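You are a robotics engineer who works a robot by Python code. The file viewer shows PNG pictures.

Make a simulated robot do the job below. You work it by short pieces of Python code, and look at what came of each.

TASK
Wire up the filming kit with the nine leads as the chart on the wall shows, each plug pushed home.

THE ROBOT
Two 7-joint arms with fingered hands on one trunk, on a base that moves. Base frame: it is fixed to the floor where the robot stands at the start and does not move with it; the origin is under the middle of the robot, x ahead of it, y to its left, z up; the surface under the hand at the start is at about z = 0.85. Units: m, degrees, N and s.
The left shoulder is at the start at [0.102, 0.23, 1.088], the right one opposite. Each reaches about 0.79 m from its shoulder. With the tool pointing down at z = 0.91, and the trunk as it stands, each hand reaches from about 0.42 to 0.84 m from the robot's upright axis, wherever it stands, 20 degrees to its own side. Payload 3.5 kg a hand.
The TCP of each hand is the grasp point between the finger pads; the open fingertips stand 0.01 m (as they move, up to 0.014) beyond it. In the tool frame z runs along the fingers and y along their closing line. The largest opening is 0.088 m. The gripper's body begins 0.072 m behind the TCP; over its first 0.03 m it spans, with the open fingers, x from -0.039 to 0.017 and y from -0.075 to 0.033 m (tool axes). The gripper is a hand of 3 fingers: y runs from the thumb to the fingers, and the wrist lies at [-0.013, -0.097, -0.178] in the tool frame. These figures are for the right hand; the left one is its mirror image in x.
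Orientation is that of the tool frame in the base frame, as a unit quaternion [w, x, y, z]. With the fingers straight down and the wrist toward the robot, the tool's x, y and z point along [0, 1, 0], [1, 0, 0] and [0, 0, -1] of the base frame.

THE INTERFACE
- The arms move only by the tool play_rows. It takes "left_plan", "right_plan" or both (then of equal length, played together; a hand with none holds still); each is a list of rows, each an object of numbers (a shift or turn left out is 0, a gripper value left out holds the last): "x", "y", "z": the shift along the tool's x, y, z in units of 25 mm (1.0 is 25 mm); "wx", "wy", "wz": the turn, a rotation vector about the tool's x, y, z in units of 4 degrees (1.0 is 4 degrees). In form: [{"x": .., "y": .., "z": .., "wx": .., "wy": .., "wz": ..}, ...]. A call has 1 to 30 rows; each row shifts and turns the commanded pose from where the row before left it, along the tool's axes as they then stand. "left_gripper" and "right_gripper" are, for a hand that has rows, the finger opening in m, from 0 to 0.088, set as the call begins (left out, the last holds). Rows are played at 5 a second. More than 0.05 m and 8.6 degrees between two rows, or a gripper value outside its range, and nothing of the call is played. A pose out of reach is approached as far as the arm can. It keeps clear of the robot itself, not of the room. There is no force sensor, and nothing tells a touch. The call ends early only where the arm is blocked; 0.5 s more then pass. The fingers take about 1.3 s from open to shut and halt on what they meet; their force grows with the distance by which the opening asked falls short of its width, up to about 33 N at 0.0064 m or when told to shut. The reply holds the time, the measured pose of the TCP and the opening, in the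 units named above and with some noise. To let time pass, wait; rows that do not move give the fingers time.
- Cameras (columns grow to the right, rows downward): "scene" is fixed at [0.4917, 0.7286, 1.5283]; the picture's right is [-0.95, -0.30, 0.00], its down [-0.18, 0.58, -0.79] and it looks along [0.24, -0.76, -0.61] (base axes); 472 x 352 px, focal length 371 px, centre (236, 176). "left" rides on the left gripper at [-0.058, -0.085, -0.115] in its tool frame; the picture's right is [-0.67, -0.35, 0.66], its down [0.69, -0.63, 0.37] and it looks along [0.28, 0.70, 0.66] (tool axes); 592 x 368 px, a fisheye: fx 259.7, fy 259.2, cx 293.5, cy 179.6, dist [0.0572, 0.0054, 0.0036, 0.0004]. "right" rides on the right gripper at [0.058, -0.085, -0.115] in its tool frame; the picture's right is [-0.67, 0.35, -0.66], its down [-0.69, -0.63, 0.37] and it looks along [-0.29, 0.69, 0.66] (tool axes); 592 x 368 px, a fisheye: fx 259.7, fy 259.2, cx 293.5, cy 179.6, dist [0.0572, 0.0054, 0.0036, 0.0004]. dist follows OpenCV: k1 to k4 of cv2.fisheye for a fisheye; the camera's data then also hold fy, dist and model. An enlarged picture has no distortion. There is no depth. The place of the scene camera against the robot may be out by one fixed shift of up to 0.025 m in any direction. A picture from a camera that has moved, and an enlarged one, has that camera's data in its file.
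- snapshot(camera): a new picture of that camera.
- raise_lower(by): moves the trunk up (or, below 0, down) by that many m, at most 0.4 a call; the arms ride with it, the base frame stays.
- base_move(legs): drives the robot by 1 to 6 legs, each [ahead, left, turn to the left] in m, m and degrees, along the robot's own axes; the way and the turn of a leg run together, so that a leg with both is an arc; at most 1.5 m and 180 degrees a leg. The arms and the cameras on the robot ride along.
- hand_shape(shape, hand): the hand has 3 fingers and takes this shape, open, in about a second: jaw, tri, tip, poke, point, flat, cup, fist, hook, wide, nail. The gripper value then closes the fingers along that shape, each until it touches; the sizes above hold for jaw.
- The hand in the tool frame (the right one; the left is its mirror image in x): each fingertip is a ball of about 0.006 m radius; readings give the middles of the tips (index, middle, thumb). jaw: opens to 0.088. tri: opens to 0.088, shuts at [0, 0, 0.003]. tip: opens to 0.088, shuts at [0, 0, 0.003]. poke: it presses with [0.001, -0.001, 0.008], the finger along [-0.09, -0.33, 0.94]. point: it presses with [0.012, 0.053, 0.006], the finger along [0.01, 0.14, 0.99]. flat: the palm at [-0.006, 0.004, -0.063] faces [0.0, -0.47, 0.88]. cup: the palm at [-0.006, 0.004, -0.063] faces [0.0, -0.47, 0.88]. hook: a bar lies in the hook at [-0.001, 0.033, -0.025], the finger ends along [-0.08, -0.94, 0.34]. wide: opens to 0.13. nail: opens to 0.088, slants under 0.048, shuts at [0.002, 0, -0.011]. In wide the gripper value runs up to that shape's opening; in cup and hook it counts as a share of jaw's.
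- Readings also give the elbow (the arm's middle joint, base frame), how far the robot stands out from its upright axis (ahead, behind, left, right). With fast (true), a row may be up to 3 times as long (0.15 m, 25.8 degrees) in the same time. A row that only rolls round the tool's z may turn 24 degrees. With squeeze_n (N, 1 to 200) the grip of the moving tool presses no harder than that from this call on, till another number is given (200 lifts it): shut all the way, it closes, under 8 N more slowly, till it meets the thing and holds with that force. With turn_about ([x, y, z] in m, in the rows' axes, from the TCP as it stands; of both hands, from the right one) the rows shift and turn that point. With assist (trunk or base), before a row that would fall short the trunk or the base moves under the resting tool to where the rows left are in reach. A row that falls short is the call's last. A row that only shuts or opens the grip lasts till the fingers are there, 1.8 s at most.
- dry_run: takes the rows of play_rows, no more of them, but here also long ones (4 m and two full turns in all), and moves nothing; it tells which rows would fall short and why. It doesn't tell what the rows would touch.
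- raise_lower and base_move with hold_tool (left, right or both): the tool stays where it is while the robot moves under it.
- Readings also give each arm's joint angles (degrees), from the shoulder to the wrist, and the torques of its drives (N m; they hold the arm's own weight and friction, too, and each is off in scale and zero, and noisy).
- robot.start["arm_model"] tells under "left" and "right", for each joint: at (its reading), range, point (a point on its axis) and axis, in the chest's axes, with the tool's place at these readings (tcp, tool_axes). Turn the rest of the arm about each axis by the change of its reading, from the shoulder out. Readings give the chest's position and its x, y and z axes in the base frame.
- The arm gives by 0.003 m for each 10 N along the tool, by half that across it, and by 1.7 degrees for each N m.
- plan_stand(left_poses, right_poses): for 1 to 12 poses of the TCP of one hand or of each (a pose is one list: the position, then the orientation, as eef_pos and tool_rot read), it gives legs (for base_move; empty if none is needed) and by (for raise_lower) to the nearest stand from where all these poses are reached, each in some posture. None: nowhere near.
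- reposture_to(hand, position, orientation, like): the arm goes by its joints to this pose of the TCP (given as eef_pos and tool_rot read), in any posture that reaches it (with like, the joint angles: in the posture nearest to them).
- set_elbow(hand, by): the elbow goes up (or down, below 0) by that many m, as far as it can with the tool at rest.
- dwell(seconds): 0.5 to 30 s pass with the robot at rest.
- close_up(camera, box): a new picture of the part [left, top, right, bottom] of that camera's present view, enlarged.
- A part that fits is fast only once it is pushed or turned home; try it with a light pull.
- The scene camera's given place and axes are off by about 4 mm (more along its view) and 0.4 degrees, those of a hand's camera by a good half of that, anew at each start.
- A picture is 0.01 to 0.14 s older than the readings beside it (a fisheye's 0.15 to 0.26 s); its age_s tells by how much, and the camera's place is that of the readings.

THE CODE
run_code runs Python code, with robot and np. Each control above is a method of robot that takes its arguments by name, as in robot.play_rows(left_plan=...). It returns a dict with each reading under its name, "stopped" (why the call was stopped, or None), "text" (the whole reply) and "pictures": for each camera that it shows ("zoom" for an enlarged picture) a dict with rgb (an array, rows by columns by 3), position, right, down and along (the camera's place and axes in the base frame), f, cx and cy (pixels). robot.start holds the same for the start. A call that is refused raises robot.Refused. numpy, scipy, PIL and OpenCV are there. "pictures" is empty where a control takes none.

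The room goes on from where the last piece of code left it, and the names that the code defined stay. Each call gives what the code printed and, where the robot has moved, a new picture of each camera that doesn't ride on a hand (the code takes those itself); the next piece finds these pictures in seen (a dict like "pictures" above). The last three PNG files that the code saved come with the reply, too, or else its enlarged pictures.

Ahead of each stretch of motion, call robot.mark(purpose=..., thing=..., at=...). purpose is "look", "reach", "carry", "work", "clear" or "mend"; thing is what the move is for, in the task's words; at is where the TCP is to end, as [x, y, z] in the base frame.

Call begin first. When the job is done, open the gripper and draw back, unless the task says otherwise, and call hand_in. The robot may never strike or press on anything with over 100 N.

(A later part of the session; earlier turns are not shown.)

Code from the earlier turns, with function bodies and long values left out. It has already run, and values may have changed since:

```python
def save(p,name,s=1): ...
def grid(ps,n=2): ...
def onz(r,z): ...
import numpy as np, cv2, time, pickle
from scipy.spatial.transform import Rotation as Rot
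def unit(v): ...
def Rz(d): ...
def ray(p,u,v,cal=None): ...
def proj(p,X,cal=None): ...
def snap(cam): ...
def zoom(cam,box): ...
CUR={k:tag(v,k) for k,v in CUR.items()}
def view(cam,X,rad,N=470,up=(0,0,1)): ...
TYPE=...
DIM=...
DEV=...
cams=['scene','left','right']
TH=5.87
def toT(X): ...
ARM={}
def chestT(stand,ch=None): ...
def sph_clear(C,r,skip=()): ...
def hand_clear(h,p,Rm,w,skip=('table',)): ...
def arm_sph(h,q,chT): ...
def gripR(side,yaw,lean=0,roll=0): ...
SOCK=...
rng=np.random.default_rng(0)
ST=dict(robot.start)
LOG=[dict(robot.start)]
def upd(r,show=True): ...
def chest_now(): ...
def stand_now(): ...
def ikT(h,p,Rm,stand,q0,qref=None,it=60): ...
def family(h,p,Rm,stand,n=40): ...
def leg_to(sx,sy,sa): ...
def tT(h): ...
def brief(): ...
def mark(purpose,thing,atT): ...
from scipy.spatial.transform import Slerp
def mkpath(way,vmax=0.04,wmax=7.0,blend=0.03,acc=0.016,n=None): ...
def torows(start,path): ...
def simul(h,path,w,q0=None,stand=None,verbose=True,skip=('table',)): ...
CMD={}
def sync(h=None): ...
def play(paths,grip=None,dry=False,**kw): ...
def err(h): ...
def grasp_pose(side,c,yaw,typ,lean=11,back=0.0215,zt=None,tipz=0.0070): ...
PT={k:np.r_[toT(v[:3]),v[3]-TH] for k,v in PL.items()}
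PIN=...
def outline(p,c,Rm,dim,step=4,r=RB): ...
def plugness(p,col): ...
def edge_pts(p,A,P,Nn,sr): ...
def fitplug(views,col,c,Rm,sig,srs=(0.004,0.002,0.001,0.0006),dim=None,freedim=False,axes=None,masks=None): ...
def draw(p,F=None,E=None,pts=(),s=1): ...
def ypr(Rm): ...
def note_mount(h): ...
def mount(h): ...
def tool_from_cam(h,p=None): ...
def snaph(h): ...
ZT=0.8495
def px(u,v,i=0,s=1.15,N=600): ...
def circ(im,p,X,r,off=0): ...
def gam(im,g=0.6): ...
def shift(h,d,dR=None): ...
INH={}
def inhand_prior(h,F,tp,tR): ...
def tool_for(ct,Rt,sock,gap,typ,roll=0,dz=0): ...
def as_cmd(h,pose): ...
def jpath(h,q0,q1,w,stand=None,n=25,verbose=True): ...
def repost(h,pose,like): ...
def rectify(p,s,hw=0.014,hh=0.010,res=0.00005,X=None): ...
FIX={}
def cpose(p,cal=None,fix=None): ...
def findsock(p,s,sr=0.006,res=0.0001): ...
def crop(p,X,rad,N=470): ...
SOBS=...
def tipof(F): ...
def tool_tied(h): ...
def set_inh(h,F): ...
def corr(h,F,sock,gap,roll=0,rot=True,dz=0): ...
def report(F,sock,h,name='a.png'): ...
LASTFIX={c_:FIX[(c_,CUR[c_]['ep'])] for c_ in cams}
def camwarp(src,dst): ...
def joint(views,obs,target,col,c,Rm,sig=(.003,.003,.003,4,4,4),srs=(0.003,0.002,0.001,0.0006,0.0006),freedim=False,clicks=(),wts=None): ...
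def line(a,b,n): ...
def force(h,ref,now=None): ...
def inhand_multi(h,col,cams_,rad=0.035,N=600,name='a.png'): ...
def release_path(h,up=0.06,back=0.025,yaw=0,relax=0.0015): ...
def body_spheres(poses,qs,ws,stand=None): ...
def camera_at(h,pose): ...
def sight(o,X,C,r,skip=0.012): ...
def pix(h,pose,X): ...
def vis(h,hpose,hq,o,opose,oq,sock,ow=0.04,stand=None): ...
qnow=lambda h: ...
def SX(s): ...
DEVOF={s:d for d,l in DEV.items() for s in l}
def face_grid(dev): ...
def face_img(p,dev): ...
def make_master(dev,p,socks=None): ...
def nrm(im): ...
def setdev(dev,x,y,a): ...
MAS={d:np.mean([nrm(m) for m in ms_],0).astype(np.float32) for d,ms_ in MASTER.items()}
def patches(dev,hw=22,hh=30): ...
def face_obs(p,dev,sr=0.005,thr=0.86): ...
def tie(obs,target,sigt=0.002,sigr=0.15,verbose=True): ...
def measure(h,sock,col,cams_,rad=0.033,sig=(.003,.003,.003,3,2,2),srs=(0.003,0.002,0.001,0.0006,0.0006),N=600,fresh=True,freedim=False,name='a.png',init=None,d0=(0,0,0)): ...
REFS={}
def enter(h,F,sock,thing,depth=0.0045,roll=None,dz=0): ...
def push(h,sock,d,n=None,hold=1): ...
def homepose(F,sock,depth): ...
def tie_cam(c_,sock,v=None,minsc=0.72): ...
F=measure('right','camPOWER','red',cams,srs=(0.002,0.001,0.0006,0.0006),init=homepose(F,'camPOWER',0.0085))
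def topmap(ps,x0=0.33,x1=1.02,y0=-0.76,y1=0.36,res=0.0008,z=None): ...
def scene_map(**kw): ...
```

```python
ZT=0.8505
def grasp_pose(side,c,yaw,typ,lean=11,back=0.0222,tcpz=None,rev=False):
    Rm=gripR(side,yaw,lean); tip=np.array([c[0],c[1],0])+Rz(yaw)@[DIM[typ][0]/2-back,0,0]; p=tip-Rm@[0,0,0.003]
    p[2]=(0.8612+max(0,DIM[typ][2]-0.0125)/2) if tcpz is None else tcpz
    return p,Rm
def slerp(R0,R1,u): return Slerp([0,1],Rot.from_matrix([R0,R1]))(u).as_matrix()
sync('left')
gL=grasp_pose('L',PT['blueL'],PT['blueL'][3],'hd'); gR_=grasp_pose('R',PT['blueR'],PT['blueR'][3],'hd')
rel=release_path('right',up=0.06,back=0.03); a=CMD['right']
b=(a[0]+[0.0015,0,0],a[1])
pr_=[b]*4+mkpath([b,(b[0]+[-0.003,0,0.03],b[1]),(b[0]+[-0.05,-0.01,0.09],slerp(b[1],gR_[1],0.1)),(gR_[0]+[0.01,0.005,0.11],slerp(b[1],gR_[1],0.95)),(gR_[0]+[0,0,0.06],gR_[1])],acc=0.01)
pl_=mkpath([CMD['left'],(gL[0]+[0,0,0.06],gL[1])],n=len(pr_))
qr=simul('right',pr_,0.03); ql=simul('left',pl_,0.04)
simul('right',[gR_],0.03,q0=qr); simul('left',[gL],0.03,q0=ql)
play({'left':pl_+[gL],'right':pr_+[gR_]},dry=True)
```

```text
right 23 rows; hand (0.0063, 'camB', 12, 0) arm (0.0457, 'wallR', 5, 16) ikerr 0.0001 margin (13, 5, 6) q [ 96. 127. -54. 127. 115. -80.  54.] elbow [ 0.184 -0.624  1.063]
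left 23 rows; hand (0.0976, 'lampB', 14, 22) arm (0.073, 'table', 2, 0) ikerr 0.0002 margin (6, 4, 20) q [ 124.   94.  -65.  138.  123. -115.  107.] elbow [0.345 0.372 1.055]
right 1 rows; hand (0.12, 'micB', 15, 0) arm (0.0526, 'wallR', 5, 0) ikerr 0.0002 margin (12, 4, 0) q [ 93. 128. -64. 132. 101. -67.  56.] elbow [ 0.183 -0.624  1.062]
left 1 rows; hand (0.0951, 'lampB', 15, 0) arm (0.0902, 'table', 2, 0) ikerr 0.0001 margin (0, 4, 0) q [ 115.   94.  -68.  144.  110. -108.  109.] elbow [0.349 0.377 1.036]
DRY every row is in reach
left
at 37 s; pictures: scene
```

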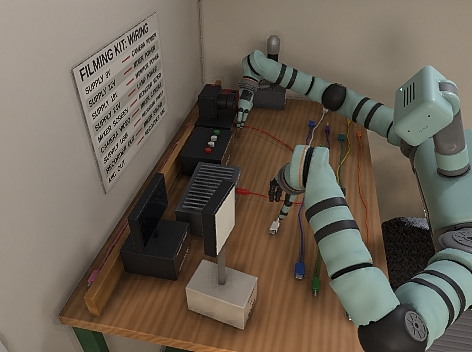

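```python
def base_to(sx,sy,sa,**kw):
    s0=stand_now(); lg=leg_to(sx,sy,sa); r=upd(robot.base_move(legs=[lg],**kw)); s1=stand_now()
    Q=Rz(s1[2]-s0[2])
    for h in CMD:
        if kw.get('hold_tool') in (h,'both'): continue
        p,Rm=CMD[h]; CMD[h]=(Q@(p-[s0[0],s0[1],0])+[s1[0],s1[1],0],Q@Rm)
    print('stand',np.round(s1,3),err('left')[0],err('right')[0]); return r
def ride(pose,s0,s1):
    Q=Rz(s1[2]-s0[2]); return (Q@(pose[0]-[s0[0],s0[1],0])+[s1[0],s1[1],0],Q@pose[1])
pr_=[b]*4+mkpath([b,(b[0]+[-0.003,0,0.03],b[1]),(b[0]+[-0.04,-0.01,0.085],slerp(b[1],gR_[1],0.08)),(np.array([0.665,-0.50,0.975]),slerp(b[1],gR_[1],0.7))],acc=0.01)
pl_=mkpath([CMD['left'],(np.array([0.615,0.10,0.96]),gripR('L',70,11))],n=len(pr_))
qr=simul('right',pr_,0.03); ql=simul('left',pl_,0.04)
mark('clear','red lead',pr_[-1][0]); r=play({'left':pl_,'right':pr_},{'right':0.026})
mark('reach','blue lead',gR_[0]+[0,0,0.06]); base_to(-0.02,-0.12,0); CH0=chest_now()
paths={'left':mkpath([CMD['left'],(gL[0]+[0,0,0.055],gL[1])],n=7),'right':mkpath([CMD['right'],(gR_[0]+[0,0,0.055],gR_[1])],n=7)}
for h in paths: simul(h,paths[h],0.04)
r=play(paths,{'left':0.042,'right':0.036}); brief()
def look_plug(h,k,rad=0.04,srs=(0.006,0.003,0.0015,0.0008,0.0006),freedim=False,sig=0.005,N=600):
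    snaph(h); FIX[(h,CUR[h]['ep'])]=np.zeros(6); typ=TYPE[k[:-1]]; c=np.r_[PT[k][:2],ZT-0.001+DIM[typ][2]/2]; v=view(h,c,rad,N=N)
    F=fitplug([v],k[:-1],c,Rz(PT[k][3]),[sig,sig,1e-5,.01,.01,10],srs=srs,freedim=freedim); print(k,F['c'],ypr(F['R']),F['info'],(F['D']*1000).round(2))
    PT[k]=np.r_[F['c'],ypr(F['R'])[0]]; return F,gam(draw(v,F,F['E'][0]),0.7)
FL,i1=look_plug('left','blueL',freedim=True); FR,i2=look_plug('right','blueR',freedim=True)
save(grid([i1,i2]),'a.png',1.15)
```

```text
right 18 rows; hand (0.0063, 'camB', 12, 0) arm (0.0479, 'table', 2, 0) ikerr 0.0001 margin (12, 5, 7) q [105.  99. -52.  95. 124. -89.  23.] elbow [ 0.322 -0.62   1.031]
left 18 rows; hand (0.0824, 'supply', 12, 14) arm (0.0729, 'table', 2, 0) ikerr 0.0002 margin (25, 4, 13) q [ 121.   86.  -62.  119.  118. -102.   71.] elbow [0.383 0.352 1.05 ]
stand [-0.023 -0.119  0.03 ] [ 2.8 -1.8 -0.5] [ 2.8 -3.3 -1.1]
left 7 rows; hand (0.0967, 'lampB', 14, 6) arm (0.126, 'table', 3, 6) ikerr 0.0 margin (21, 4, 4) q [ 121.   87.  -69.  123.  113. -110.   95.] elbow [0.302 0.352 1.043]
right 7 rows; hand (0.1212, 'micB', 15, 6) arm (0.0421, 'wallR', 5, 6) ikerr 0.0001 margin (31, 4, 6) q [ 97. 109. -54. 113. 109. -88.  57.] elbow [ 0.194 -0.635  1.034]
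t 44.8 stand [-0.023 -0.119  0.03 ] chest [0.0911, -0.1109, 0.9453]
  left [0.538  0.1232 0.9158] w 0.0433 q [120.8, 87.0, -68.3, 123.5, 112.7, -109.7, 95.8] elbow [0.3   0.352 1.045]
  right [ 0.5422 -0.5319  0.9152] w 0.036 q [96.1, 110.1, -53.0, 113.1, 109.3, -86.2, 56.1] elbow [ 0.19  -0.635  1.037]
blueL [0.538  0.1312 0.8553] [90.19  0.   -0.  ] [(171, 169, 0.02)] [29.65 20.5  11.87]
blueR [ 0.5393 -0.535   0.8553] [-90.82   0.    -0.  ] [(175, 175, 0.02)] [30.03 20.87 11.64]
at 45 s; pictures: scene, a.png
```

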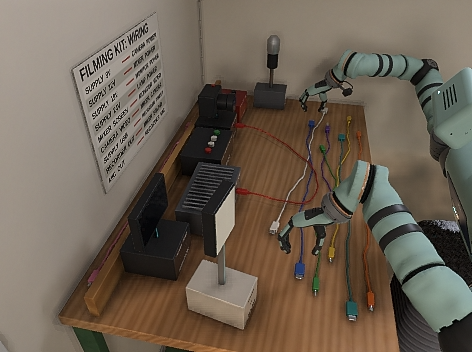

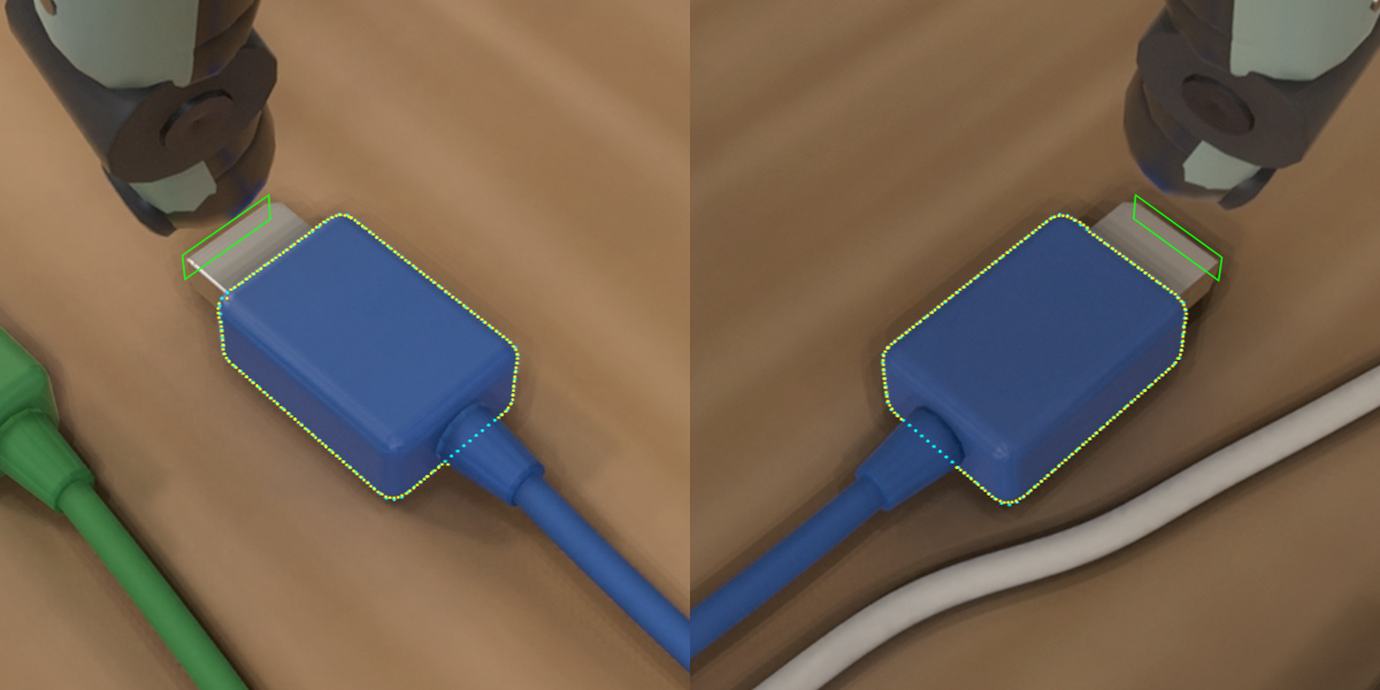

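```python
DIM['hd']=np.array([0.0298,0.0205,0.0117]); PIN['hd']=(0.0139,0.0045,0.009)
v=FR['views'][0]
for u,vv in ((930,600),(1040,560),(1120,528),(1230,462)):
    X=onz(ray(v,*px(u,vv,1)),ZT+0.001); print((FR['R'].T@(X-FR['c'])*1000).round(1))
def descend(items,grip,lean=10,dy=None,dz=None,back=0.0222):
    """items: hand -> (fit, side). Down round the plugs, as seen from the hover."""
    paths={}
    for h,(F,sd) in items.items():
        g,gR=grasp_pose(sd,F['c'],ypr(F['R'])[0],TYPE[F['col']],lean if np.isscalar(lean) else lean[h],back if np.isscalar(back) else back[h]); tp,tR=tool_from_cam(h)
        if dy and h in dy: g=g+gR[:,1]*dy[h]
        d=g-tp; d[2]=g[2]+(dz or {}).get(h,0)-(tp[2]+tT(h)[0][2]+CMD[h][0][2])/3; Rn=gR@tR.T@CMD[h][1]
        paths[h]=mkpath([CMD[h],(CMD[h][0]+d*[1,1,0.5],Rn),(CMD[h][0]+d,Rn)],vmax=0.02,acc=0.008,blend=0.015); print(h,'d',d.round(4))
    n=max(map(len,paths.values())); r=play(paths,grip); print({h:(tT(h)[0].round(4).tolist(),force(h,LOG[-2]).tolist()) for h in items})
def nominal_inh(h,typ,sd,lean,back=0.0222):
    Rm=gripR(sd,0,lean); c=np.array([back-DIM[typ][0]/2,0,-0.0016])+Rm@[0,0,0.003]
    return Rm.T@c+[0,{'left':-0.0006,'right':-0.003}[h],0],Rm.T
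mark('reach','blue lead',gR_[0])
descend({'left':(FL,'L'),'right':(FR,'R')},{'left':0.038,'right':0.029},lean=10,dy={'right':0.001})
ims=[]
for h,F in (('left',FL),('right',FR)):
    snaph(h); v=view(h,F['c'],0.04,N=600); ims.append(gam(draw(v,F),0.7))
save(grid(ims),'a.png',1.15)
```

```text
[-29.  -12.6  -3.8]
[-17.3 -17.7  -3.8]
[ -8.2 -21.2  -3.8]
[  6.7 -24.3  -3.8]
left d [-0.0013 -0.0006 -0.0546]
right d [-0.0032  0.0029 -0.0542]
{'left': ([0.5377, 0.1249, 0.8624], [-1.4, 0.6, 0.5]), 'right': ([0.5395, -0.5277, 0.862], [-0.4, -1.6, -2.7])}
at 47 s; pictures: scene, a.png
```

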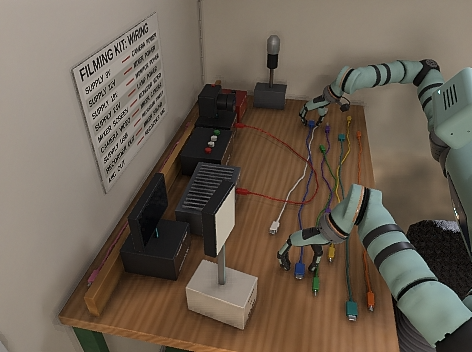

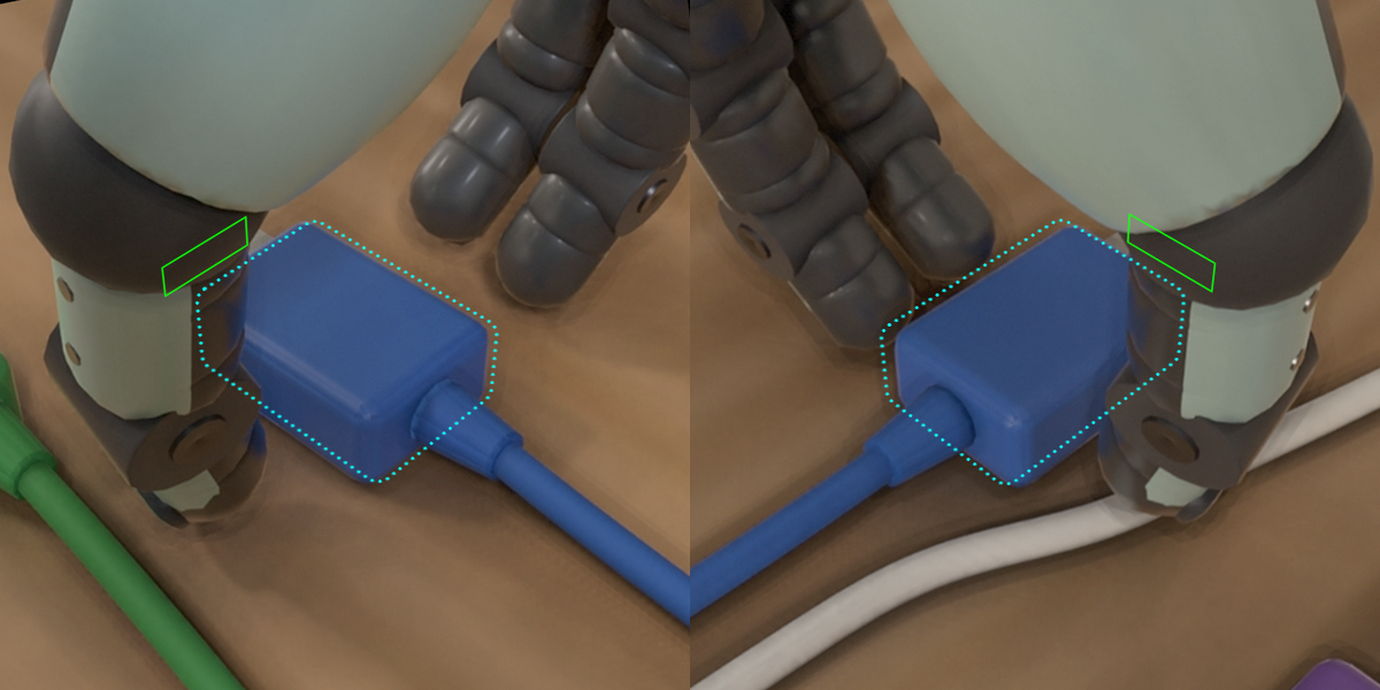

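```python
def grip_close(dzs,sq=25,lift=0.03):
    r=play({h:[shift(h,[0,0,dz])]*5 for h,dz in dzs.items()},{h:0.0 for h in dzs},squeeze_n=sq); print({h:(ST[h+'_width'],tT(h)[0].round(4).tolist()) for h in dzs})
grip_close({'left':-0.0014,'right':-0.0005})
mark('carry','blue lead',CMD['right'][0]+[0,0,0.03])
r=play({h:[shift(h,[0,0,z]) for z in (0.003,0.008,0.016,0.025,0.03)] for h in ('left','right')}); brief()
def ownview(h,col,fit=True):
    snaph(h); FIX[(h,CUR[h]['ep'])]=np.zeros(6); tp,tR=tool_tied(h); c=tp+tR@INH[h][0]; Rp=tR@INH[h][1]; v=view(h,c,0.04,N=600)
    F=fitplug([v],col,c,Rp,[.003,.002,.002,4,2,2]); print(h,F['info'],'in tool',(tR.T@(F['c']-tp)*1000).round(1),ypr(tR.T@F['R']),ST[h+'_width']); return F,gam(draw(v,F,F['E'][0]),0.7)
INH['left']=nominal_inh('left','hd','L',10); INH['right']=nominal_inh('right','hd','R',10); print(INH['left'][0],INH['right'][0])
Fl,i1=ownview('left','blue'); Fr,i2=ownview('right','blue'); save(grid([i1,i2]),'a.png',1.15)
```

```text
{'left': (0.0177, [0.5368, 0.1256, 0.8615]), 'right': (0.0103, [0.5398, -0.5276, 0.8622])}
t 49.9 stand [-0.023 -0.119  0.03 ] chest [0.0922, -0.1101, 0.9469]
  left [0.5384 0.1251 0.89  ] w 0.014 q [116.7, 87.6, -68.1, 125.6, 108.4, -106.1, 96.0] elbow [0.3   0.355 1.037]
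  right [ 0.5409 -0.5283  0.8906] w 0.0102 q [92.5, 110.9, -53.5, 115.7, 106.4, -82.1, 57.4] elbow [ 0.185 -0.635  1.039]
[ 0.0069 -0.0006  0.0058] [-0.0069 -0.003   0.0058]
left [(83, 78, 0.05)] in tool [5.6 0.2 6.5] [  -2.08  -11.15 -178.21] 0.014
right [(88, 79, 0.06)] in tool [-7.5 -2.8  7.2] [178.48 -10.21 178.35] 0.0102
at 50 s; pictures: scene, a.png
```

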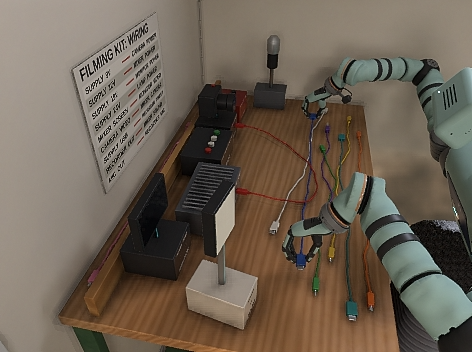

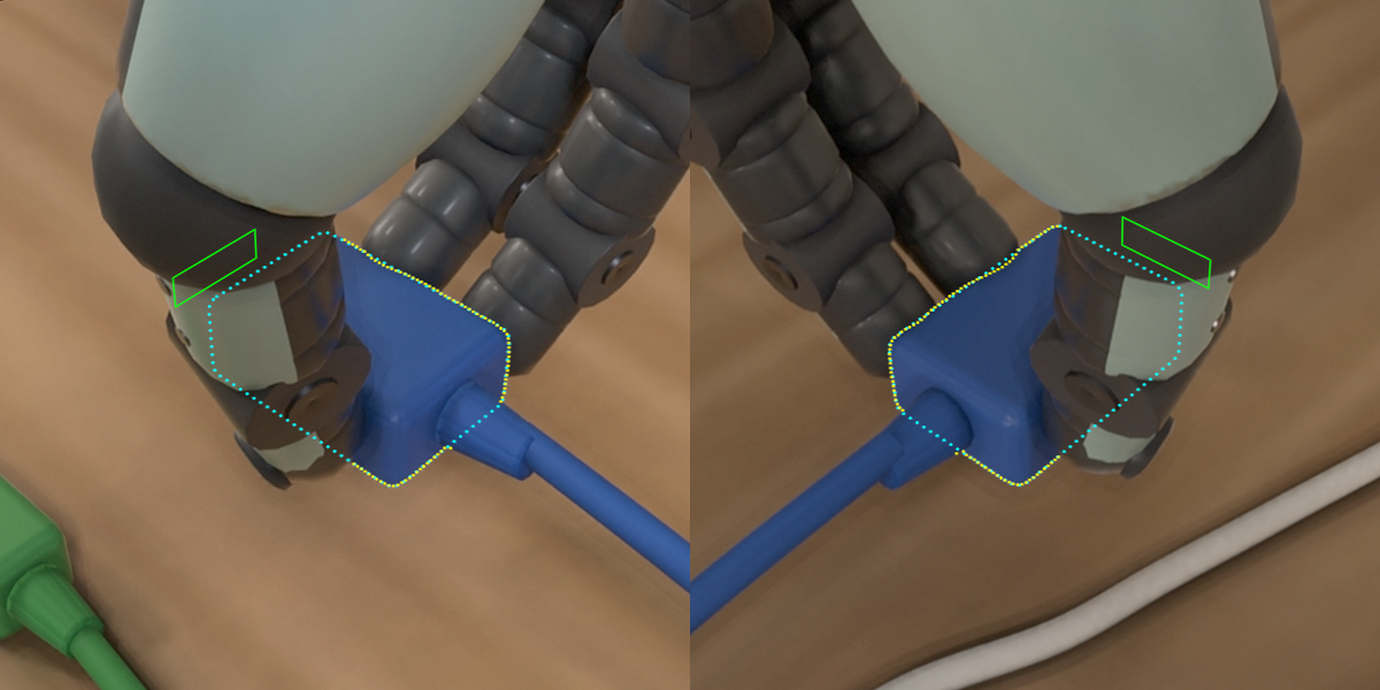

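```python
snap('scene'); FIX[('scene',CUR['scene']['ep'])]=LASTFIX['scene']
save(grid([gam(view('scene',F['c'],0.035,N=600)['rgb']) for F in (Fl,Fr)]),'a.png',1.1); print(ST['left_fingertips'],ST['right_fingertips'])
```

```text
[[-0.0057, 0.012, 0.0026], [0.01, 0.0116, 0.0036], [-0.0019, -0.0144, 0.0025]] [[0.0048, 0.0118, 0.0029], [-0.0081, 0.0117, 0.0025], [-0.0016, -0.0159, 0.0033]]
at 50 s; pictures: a.png
```

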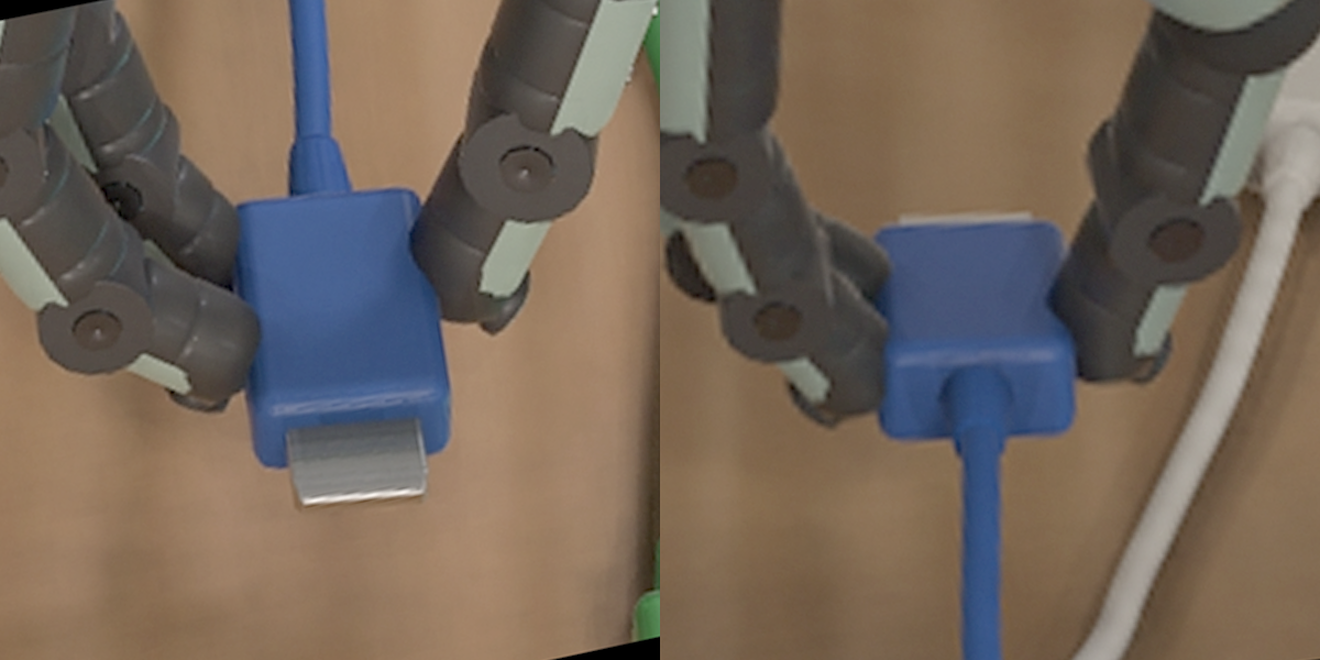

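```python
paths={}
for h,y,yaw,sd in (('left',0.112,70,'L'),('right',-0.512,-70,'R')):
    paths[h]=mkpath([CMD[h],(CMD[h][0]+[-0.01,0.004*(1 if h=='right' else -1),0.06],CMD[h][1]),(np.array([0.46,y,1.02]),gripR(sd,yaw,10))],vmax=0.03,acc=0.01,n=9); simul(h,paths[h],0.02)
play(paths,dry=True)
mark('carry','blue lead',paths['left'][-1][0]); r=play(paths); brief()
snaph('left');snaph('right'); z=zoom('scene',[220,90,400,300])
save(grid([cv2.resize(z['rgb'],None,fx=1.6,fy=1.6),np.vstack([CUR['left']['rgb'],CUR['right']['rgb']])]),'a.png',0.95)
```

```text
left 9 rows; hand (0.0978, 'lampB', 15, 0) arm (0.121, 'table', 4, 0) ikerr 0.0001 margin (19, 4, 0) q [ 132.   94.  -58.  123.  137. -114.   78.] elbow [0.26  0.364 1.07 ]
right 9 rows; hand (0.1262, 'micB', 15, 0) arm (0.0412, 'wallR', 5, 0) ikerr 0.0001 margin (24, 5, 8) q [105. 119. -44. 111. 140. -98.  35.] elbow [ 0.139 -0.634  1.052]
DRY every row is in reach
left 
t 52.3 stand [-0.023 -0.119  0.03 ] chest [0.0918, -0.11, 0.9467]
  left [0.4607 0.1107 1.0198] w 0.008 q [132.5, 93.5, -57.2, 123.4, 137.6, -114.3, 78.3] elbow [0.261 0.364 1.073]
  right [ 0.4628 -0.5142  1.0184] w 0.0102 q [108.3, 118.8, -46.0, 111.0, 139.4, -99.5, 35.4] elbow [ 0.139 -0.635  1.05 ]
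at 52 s; pictures: scene, a.png
```

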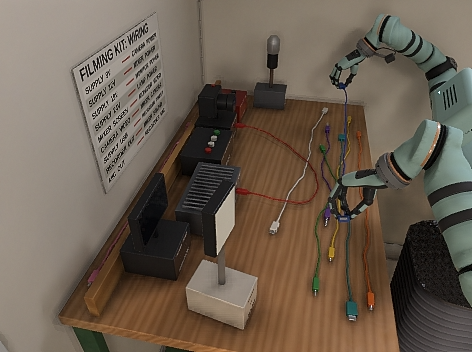

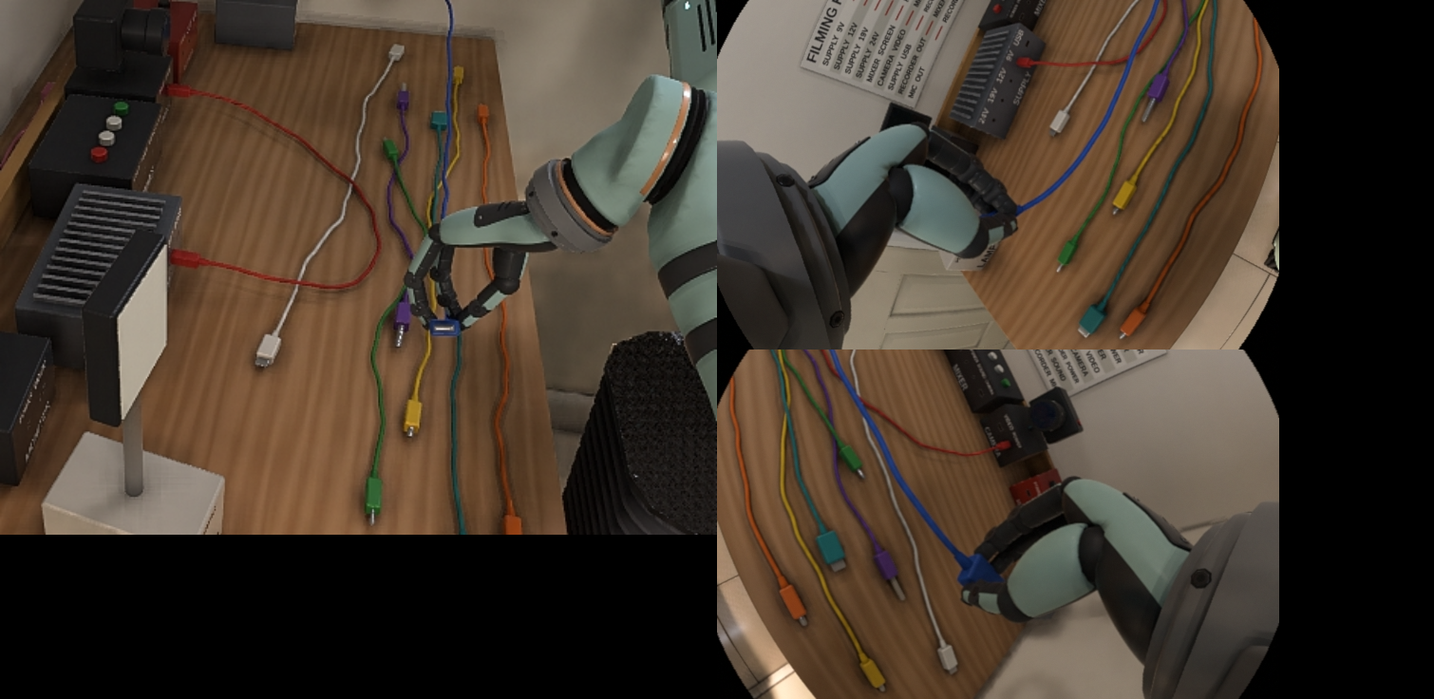

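```python
snap('scene'); FIX[('scene',CUR['scene']['ep'])]=LASTFIX['scene']; ims=[]
for h in ('left','right'):
    tp,tR=tool_from_cam(h); c=tp+tR@INH[h][0]
    ims+=[gam(view(c_,c,0.04,N=600)['rgb']) for c_ in (h,'scene')]
save(grid(ims),'a.png',1.1); print(ST['left_fingertips'],ST['right_fingertips'])
```

```text
[[-0.0043, 0.0011, -0.0007], [0.011, 0.0154, 0.0057], [0.0019, -0.0061, 0.0]] [[0.0048, 0.0118, 0.0029], [-0.0081, 0.0117, 0.0025], [-0.0016, -0.0159, 0.0033]]
at 53 s; pictures: a.png
```

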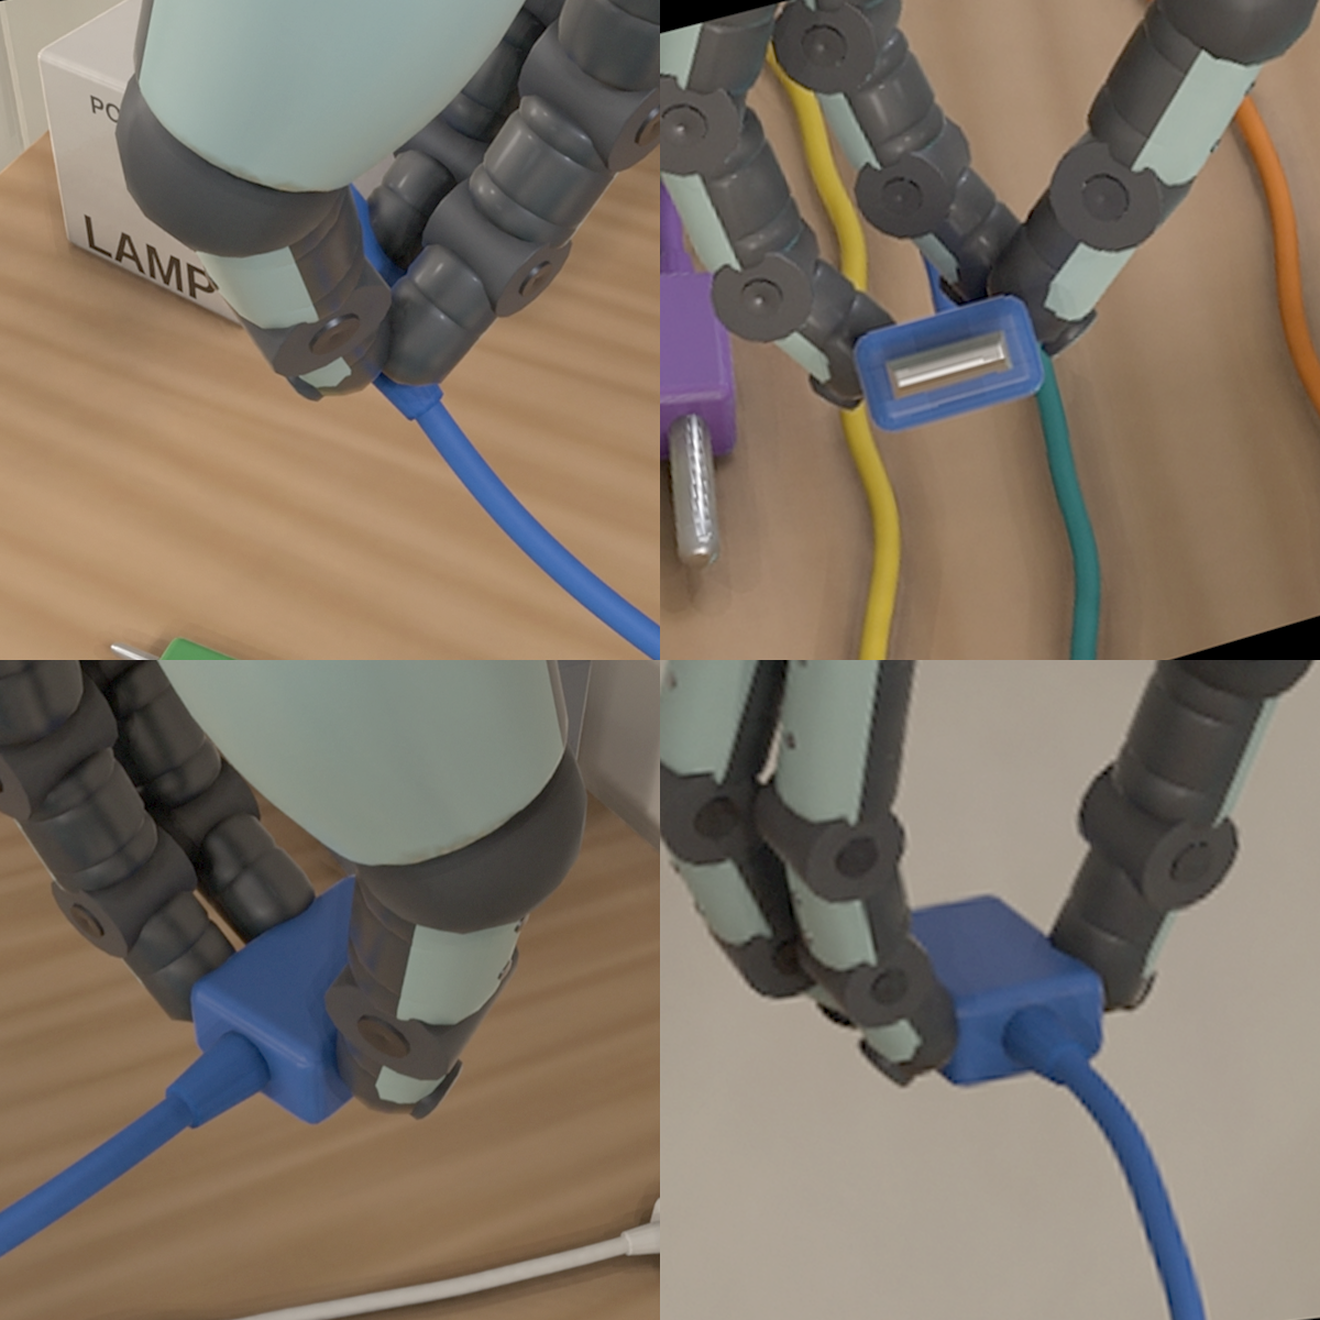

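```python
s0=stand_now(); s1=(0.065,-0.03,0)
cl=ride(CMD['left'],s0,s1); cr=ride(CMD['right'],s0,s1)
sdn=(np.array([0.585,0.135,0.8665]),gripR('L',0,10))
pl_=mkpath([cl,(np.array([0.575,0.15,0.93]),gripR('L',25,10)),(sdn[0]+[0,0,0.025],sdn[1]),sdn],vmax=0.025,acc=0.007)
ZS=0.889
tgR=tool_for(*INH['right'],'mxSCREEN',0.022,'hd')
pr_=mkpath([cr,(np.array([0.63,-0.30,1.0]),gripR('R',-25,10)),(tgR[0]+[-0.035,-0.01,0.05],tgR[1]),tgR],vmax=0.03,acc=0.008,n=len(pl_))
ql=simul('left',pl_,0.02,stand=s1); qr=simul('right',pr_,0.02,stand=s1); 
fin=(tgR[0]+[0.036,0,0],tgR[1]); qf=simul('right',[fin],0.014,q0=qr,stand=s1); print(hand_clear('right',fin[0]-[0.005,0,0],fin[1],0.03))
for p,yaw in (([0.57,0.12,0.95],0),([0.56,0.10,0.97],10),([0.55,0.15,0.96],15),([0.52,0.12,0.96],20),([0.55,0.05,0.96],20)):
    pose=(np.array(p),gripR('L',yaw,10)); q=simul('left',mkpath([sdn,pose]),0.04,q0=ql,stand=s1,verbose=False)
    print(p,yaw,vis('right',(tgR[0]+[0.018,0,0],tgR[1]),qr,'left',pose,q,'mxSCREEN',stand=s1))
```

```text
left 14 rows; hand (0.0501, 'lampB', 23, 13) arm (0.0519, 'lampP', 11, 13) ikerr 0.0002 margin (19, 4, 3) q [ 94.  85. -49. 117. 138. -77. -16.] elbow [0.395 0.454 0.983]
right 17 rows; hand (0.002, 'supply', 15, 16) arm (0.0411, 'table', 2, 16) ikerr 0.0002 margin (18, 5, 7) q [105.  59. -49.  76. 139. -96. -22.] elbow [ 0.487 -0.418  0.967]
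right 1 rows; hand (0.002, 'mixer', 12, 0) arm (0.0427, 'table', 2, 0) ikerr 0.0001 margin (25, 5, 0) q [ 108.   53.  -50.   62.  139. -100.  -28.] elbow [ 0.504 -0.386  0.971]
(-0.0008, 'supply', 3)
[0.57, 0.12, 0.95] 0 {'scene': [0.0018, 0.0011], 'other': [-0.0103, -0.0099], 'px': [207.0, 186.0], 'dist': np.float64(0.51), 'graze': 35, 'elev': 19}
[0.56, 0.1, 0.97] 10 {'scene': [0.0018, 0.0011], 'other': [-0.0067, -0.0064], 'px': [224.0, 168.0], 'dist': np.float64(0.5), 'graze': 39, 'elev': 22}
[0.55, 0.15, 0.96] 15 {'scene': [0.0018, 0.0011], 'other': [-0.0104, -0.0072], 'px': [222.0, 136.0], 'dist': np.float64(0.54), 'graze': 38, 'elev': 19}
[0.52, 0.12, 0.96] 20 {'scene': [0.0018, 0.0011], 'other': [-0.0034, -0.002], 'px': [221.0, 140.0], 'dist': np.float64(0.54), 'graze': 43, 'elev': 19}
[0.55, 0.05, 0.96] 20 {'scene': [0.0018, 0.0011], 'other': [-0.0052, -0.0042], 'px': [228.0, 160.0], 'dist': np.float64(0.47), 'graze': 45, 'elev': 22}
at 53 s; pictures: none, as the robot has not moved
```

```python
mark('mend','blue lead',sdn[0])
base_to(*s1); CH0=chest_now()
pl_=mkpath([CMD['left'],(np.array([0.575,0.15,0.93]),gripR('L',25,10)),(sdn[0]+[0,0,0.025],sdn[1]),sdn],vmax=0.025,acc=0.007)
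pre=(tgR[0]+[-0.035,-0.004,0.012],tgR[1])
pr_=mkpath([CMD['right'],(np.array([0.63,-0.30,1.0]),gripR('R',-25,10)),(pre[0]+[-0.01,-0.01,0.04],pre[1]),pre],vmax=0.03,acc=0.008,n=len(pl_))
simul('left',pl_,0.02); simul('right',pr_,0.02)
r=play({'left':pl_,'right':pr_}); brief()
snaph('left');snaph('right');snap('scene'); FIX[('scene',CUR['scene']['ep'])]=LASTFIX['scene']
c=tT('left')[0]
save(grid([gam(view(c_,c,0.05,N=600)['rgb']) for c_ in ('left','scene')]+[cv2.resize(CUR[h]['rgb'],(600,373)) for h in ('left','right')]),'a.png',1.1)
```

```text
stand [ 0.072 -0.031  0.13 ] [-6.7 -1.4  1.1] [-6.6 -2.6 -1.5]
left 14 rows; hand (0.0501, 'lampB', 23, 13) arm (0.0518, 'lampP', 11, 13) ikerr 0.0002 margin (20, 4, 3) q [ 94.  84. -48. 117. 138. -77. -15.] elbow [0.393 0.452 0.981]
right 16 rows; hand (0.0189, 'supply', 15, 15) arm (0.0451, 'table', 2, 15) ikerr 0.0002 margin (18, 5, 7) q [103.  65. -48.  85. 140. -95. -18.] elbow [ 0.469 -0.441  0.973]
t 58.3 stand [ 0.072 -0.032  0.13 ] chest [0.1683, -0.0138, 0.9458]
  left [0.5783 0.1337 0.8682] w 0.005 q [93.9, 85.8, -47.7, 119.3, 137.8, -76.2, -14.5] elbow [0.387 0.453 0.985]
  right [ 0.6895 -0.1816  0.9017] w 0.0102 q [102.4, 66.7, -47.8, 88.5, 139.9, -94.2, -16.6] elbow [ 0.461 -0.45   0.978]
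at 58 s; pictures: scene, a.png
```

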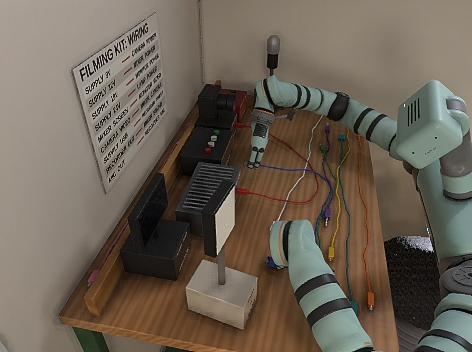

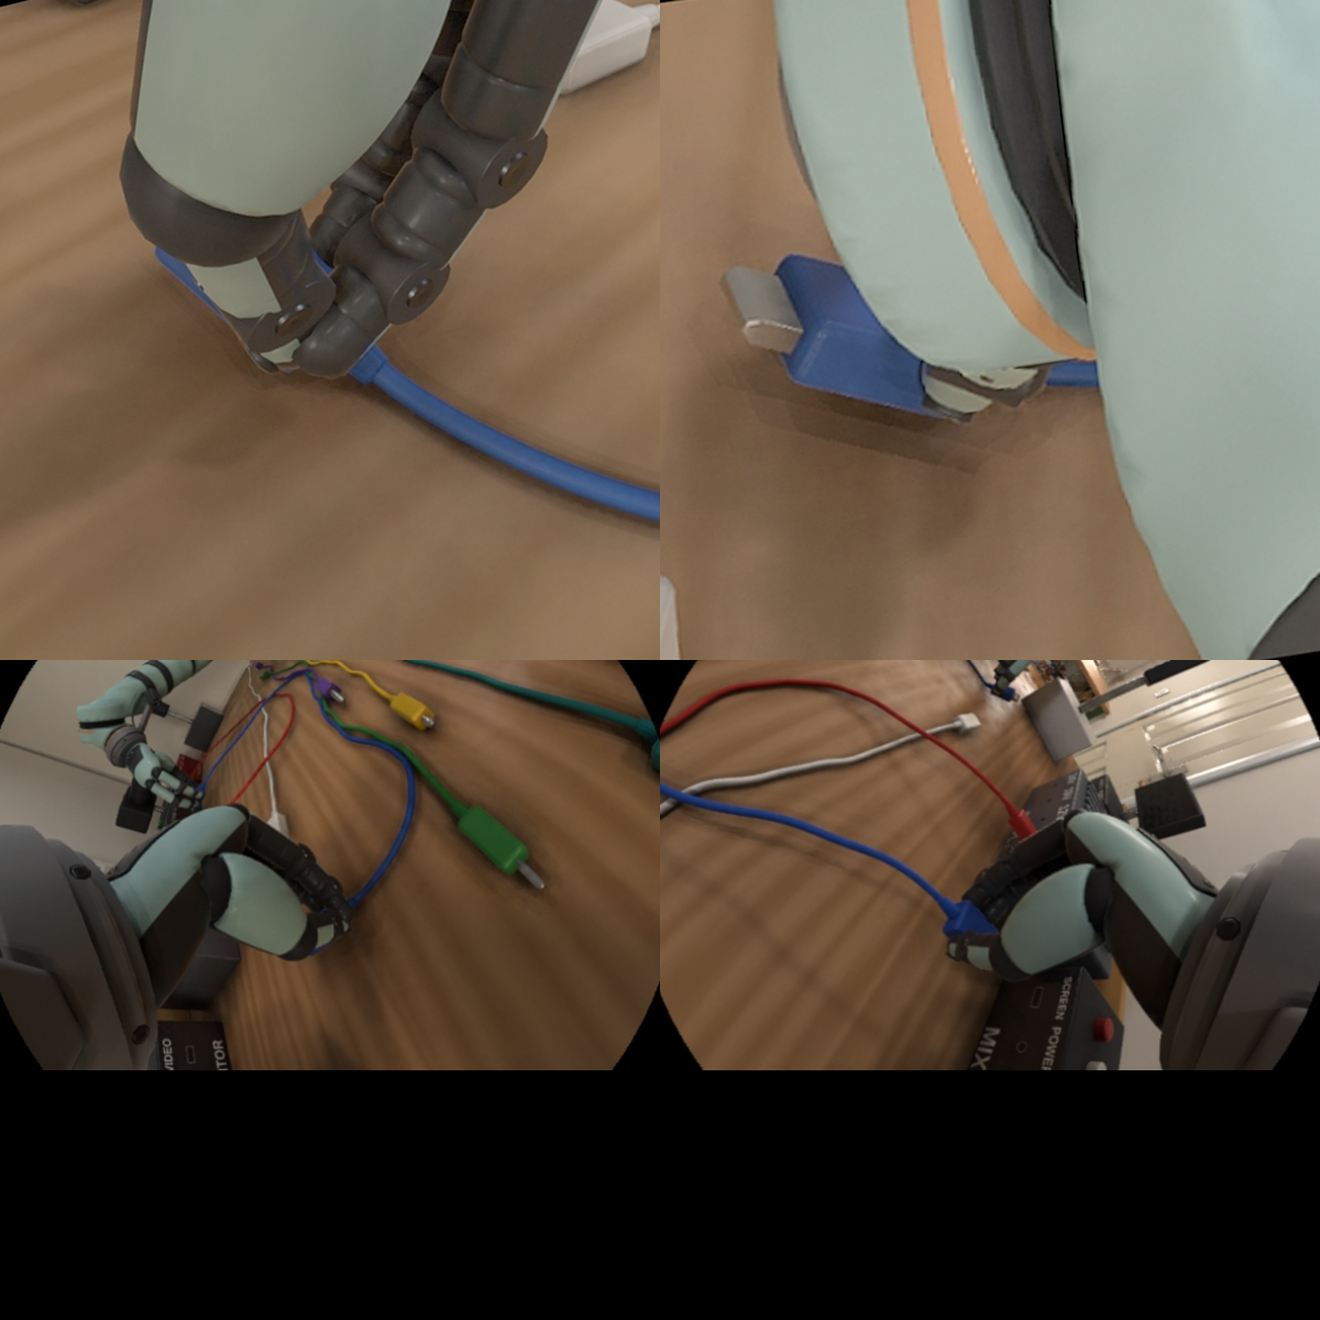

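```python
def base_to(sx,sy,sa,**kw):
    lg=leg_to(sx,sy,sa); r=upd(robot.base_move(legs=[lg],**kw)); sync()
    global CH0; print('stand',np.round(stand_now(),3),'stopped',r.get('stopped')); return r
sync()
CHN=(np.array([0.0988,0.0049,0.9461]),CH0[1]); CH0=CHN
def stand_now():
    a=ST['robot x, y, heading'][2]; p=toT(np.array(ST['chest position'])-Rz(a)@CH0[0]); return (p[0],p[1],a-TH)
print(stand_now())
F=measure('right','mxSCREEN','blue',cams,srs=(0.004,0.003,0.002,0.001,0.0006,0.0006))
```

```text
(np.float64(0.0672175420473114), np.float64(-0.036064123719421984), 0.1299999999999999)
  tie scene [] 18 patches [-0.8 -1.   1.9] [ 0.06 -0.03  0.  ] rms 0.22
  tie left [] 14 patches [ 1.   1.  -2.5] [0.13 0.05 0.08] rms 0.17
  tie right ['mxPOWER'] 41 patches [-0.1  4.9 -2.5] [-0.04 -0.02  0.03] rms 0.39
  sigma tip mm [0.08 0.15 0.13] deg [0.4 0.3 0.3] fix {'left': [0.4, 2.1, -2.4], 'right': [-0.2, 4.9, -2.5], 'scene': [-0.3, -3.3, 0.3]}
tip-socket mm [-62.09  -5.43   7.12] ypr [ 1.37  0.36 -0.56] [(47, 43, 0.07), (73, 64, 0.08), (90, 70, 0.13)] D [29.8 20.5 11.7] in tool [-7.2 -4.4  5.3] [178.33 -10.2  179.93]
at 58 s; pictures: a.png
```

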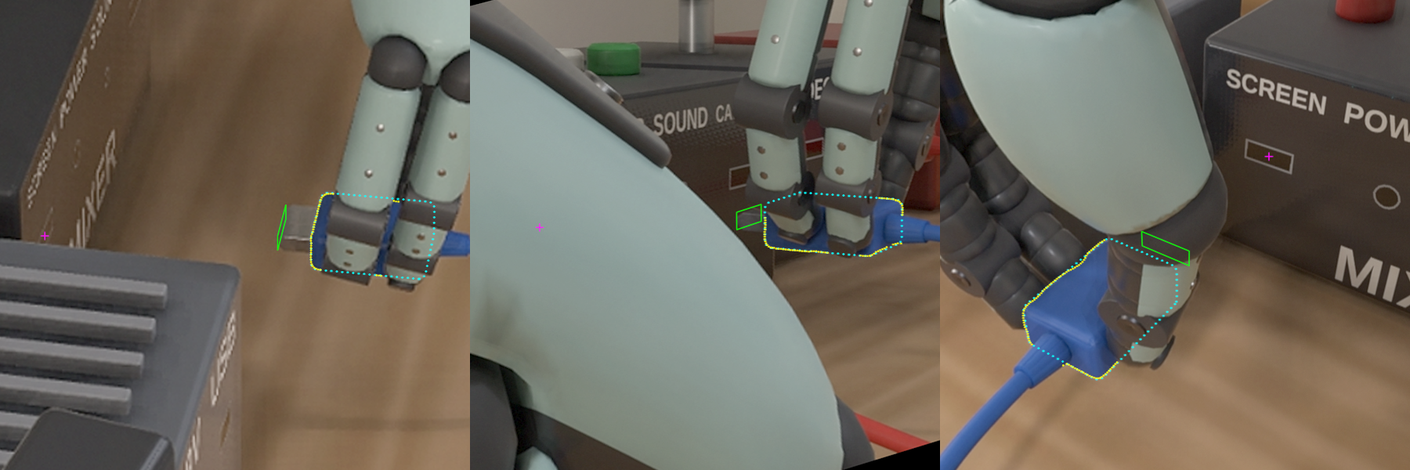

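```python
set_inh('right',F); tgR=corr('right',F,'mxSCREEN',0.005)
pr_=mkpath([CMD['right'],(tgR[0]+[-0.02,0,0.001],tgR[1]),tgR],vmax=0.015,acc=0.005); qr=simul('right',pr_,0.014)
def find_obs(h,hpose,hq,o,sd,sock,near,n=300,stand=None,box=((0.48,0.66),(-0.25,0.2),(0.93,1.02),(-10,90)),top=6,ow=0.04,q0=None):
    out=[]; q0=qnow(o) if q0 is None else q0; stand=stand or stand_now(); Ch,rh=body_spheres({h:hpose},{h:hq},{h:0.012},stand); Ch,rh=Ch[:-1],rh[:-1]
    for i in range(n):
        x,y,z,yaw=[rng.uniform(*b) for b in box]; pose=(np.array([x,y,z]),gripR(sd,yaw,10)); u=pix(o,pose,SX(sock))
        if not(70<u[0]<520 and 35<u[1]<335): continue
        if hand_clear(o,*pose,ow,())[0]<0.025: continue
        q,e=ikT(o,*pose,stand,q0,it=25)
        if e>1e-3 or np.degrees(np.minimum(q-ARM[o]['rng'][:,0],ARM[o]['rng'][:,1]-q)).min()<5: continue
        Co,ro=body_spheres({o:pose},{o:q},{o:ow},stand); Co,ro=Co[:-1],ro[:-1]
        gap=(np.linalg.norm(Co[:,None]-Ch[None],axis=-1)-ro[:,None]-rh[None]).min()
        if gap<0.03 or sph_clear(*arm_sph(o,q,chestT(stand))[:2])[0]<0.025: continue
        v=vis(h,hpose,hq,o,pose,q,sock,ow,stand); sc=min(min(v['other']),0.004)+0.7*min(min(v['scene']),0.003)-0.01*np.linalg.norm(pose[0]-near)
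        out.append((sc,pose,round(yaw),v))
    out.sort(key=lambda t:-t[0])
    for t in out[:top]: print(round(t[0],4),t[1][0].round(3),t[2],t[3])
    return out
o=find_obs('right',tgR,qr,'left','L','mxSCREEN',np.array([0.58,0.1,0.95]),n=500)
```

```text
right 7 rows; hand (0.0045, 'supply', 3, 5) arm (0.042, 'table', 2, 4) ikerr 0.0002 margin (24, 5, 0) q [105.  57. -49.  70. 137. -97. -24.] elbow [ 0.492 -0.407  0.968]
0.0031 [ 0.581 -0.035  1.002] 76 {'scene': [0.0018, 0.0011], 'other': [0.0038, 0.0039], 'px': [339.0, 70.0], 'dist': np.float64(0.38), 'graze': 52, 'elev': 35}
0.0031 [ 0.539 -0.064  0.972] 84 {'scene': [0.0018, 0.0011], 'other': [0.0057, 0.0044], 'px': [316.0, 55.0], 'dist': np.float64(0.39), 'graze': 60, 'elev': 29}
0.0029 [ 0.608 -0.082  1.001] 67 {'scene': [0.0018, 0.0011], 'other': [0.0062, 0.0053], 'px': [320.0, 118.0], 'dist': np.float64(0.36), 'graze': 52, 'elev': 37}
0.0029 [ 0.56  -0.09   0.936] 76 {'scene': [0.0018, 0.0011], 'other': [0.0052, 0.0044], 'px': [278.0, 81.0], 'dist': np.float64(0.36), 'graze': 64, 'elev': 25}
0.0028 [ 0.595 -0.087  1.017] 85 {'scene': [0.0018, 0.0011], 'other': [0.0085, 0.0071], 'px': [351.0, 94.0], 'dist': np.float64(0.37), 'graze': 50, 'elev': 40}
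0.0027 [ 0.553 -0.098  0.99 ] 81 {'scene': [0.0018, 0.0011], 'other': [0.008, 0.0061], 'px': [312.0, 90.0], 'dist': np.float64(0.39), 'graze': 58, 'elev': 32}
at 58 s; pictures: none, as the robot has not moved
```

```python
obsP=(np.array([0.565,-0.06,0.99]),gripR('L',76,10)); a=shift('left',[0,0,-0.003])
pl_=[a]*4+mkpath([a,(a[0]+[-0.003,0,0.05],a[1]),(np.array([0.57,0.06,0.97]),gripR('L',25,10)),obsP],acc=0.01); ql=simul('left',pl_,0.04)
print(vis('right',tgR,qr,'left',obsP,ql,'mxSCREEN'))
pr_=mkpath([CMD['right'],(tgR[0]+[-0.02,0,0.001],tgR[1]),tgR],vmax=0.015,acc=0.005,n=12)
mark('carry','blue lead to MIXER SCREEN',tgR[0])
r=play({'left':pl_,'right':pr_},{'left':0.04}); brief()
F=measure('right','mxSCREEN','blue',cams)
```

```text
left 20 rows; hand (0.0539, 'lampB', 23, 0) arm (0.0558, 'table', 3, 0) ikerr 0.0001 margin (15, 1, 19) q [ 155.   45.  -85.  104.  127. -105.  108.] elbow [0.445 0.232 1.163]
{'scene': [0.0018, 0.0011], 'other': [0.0061, 0.0043], 'px': [318.0, 80.0], 'dist': np.float64(0.39), 'graze': 56, 'elev': 32}
t 63.3 stand [ 0.069 -0.037  0.13 ] chest [0.17, -0.0148, 0.9473]
  left [ 0.5645 -0.0595  0.9862] w 0.0392 q [155.0, 44.7, -84.7, 104.8, 127.6, -106.0, 108.9] elbow [0.442 0.235 1.163]
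  right [ 0.7478 -0.1743  0.8968] w 0.0101 q [105.5, 57.4, -48.8, 71.2, 137.5, -97.1, -22.7] elbow [ 0.489 -0.413  0.969]
  NOT TIED scene
  tie left [] 20 patches [ 1.4  0.8 -1.1] [-0.02 -0.04  0.05] rms 0.15
  tie right ['mxPOWER'] 26 patches [ 0.8  3.1 -2.3] [ 0.03 -0.07  0.02] rms 0.25
  sigma tip mm [0.12 0.11 0.11] deg [0.4 0.2 0.2] fix {'left': [1.4, 0.8, -1.1], 'right': [0.8, 3.1, -2.4], 'scene': [0.1, -0.8, 1.1]}
tip-socket mm [-3.17  0.59  0.34] ypr [-0.12  0.23 -0.9 ] [(7, 7, 0.07), (114, 107, 0.05), (91, 71, 0.1)] D [29.8 20.5 11.7] in tool [-7.2 -4.2  5.6] [178.57 -10.41 178.62]
at 63 s; pictures: scene, a.png
```

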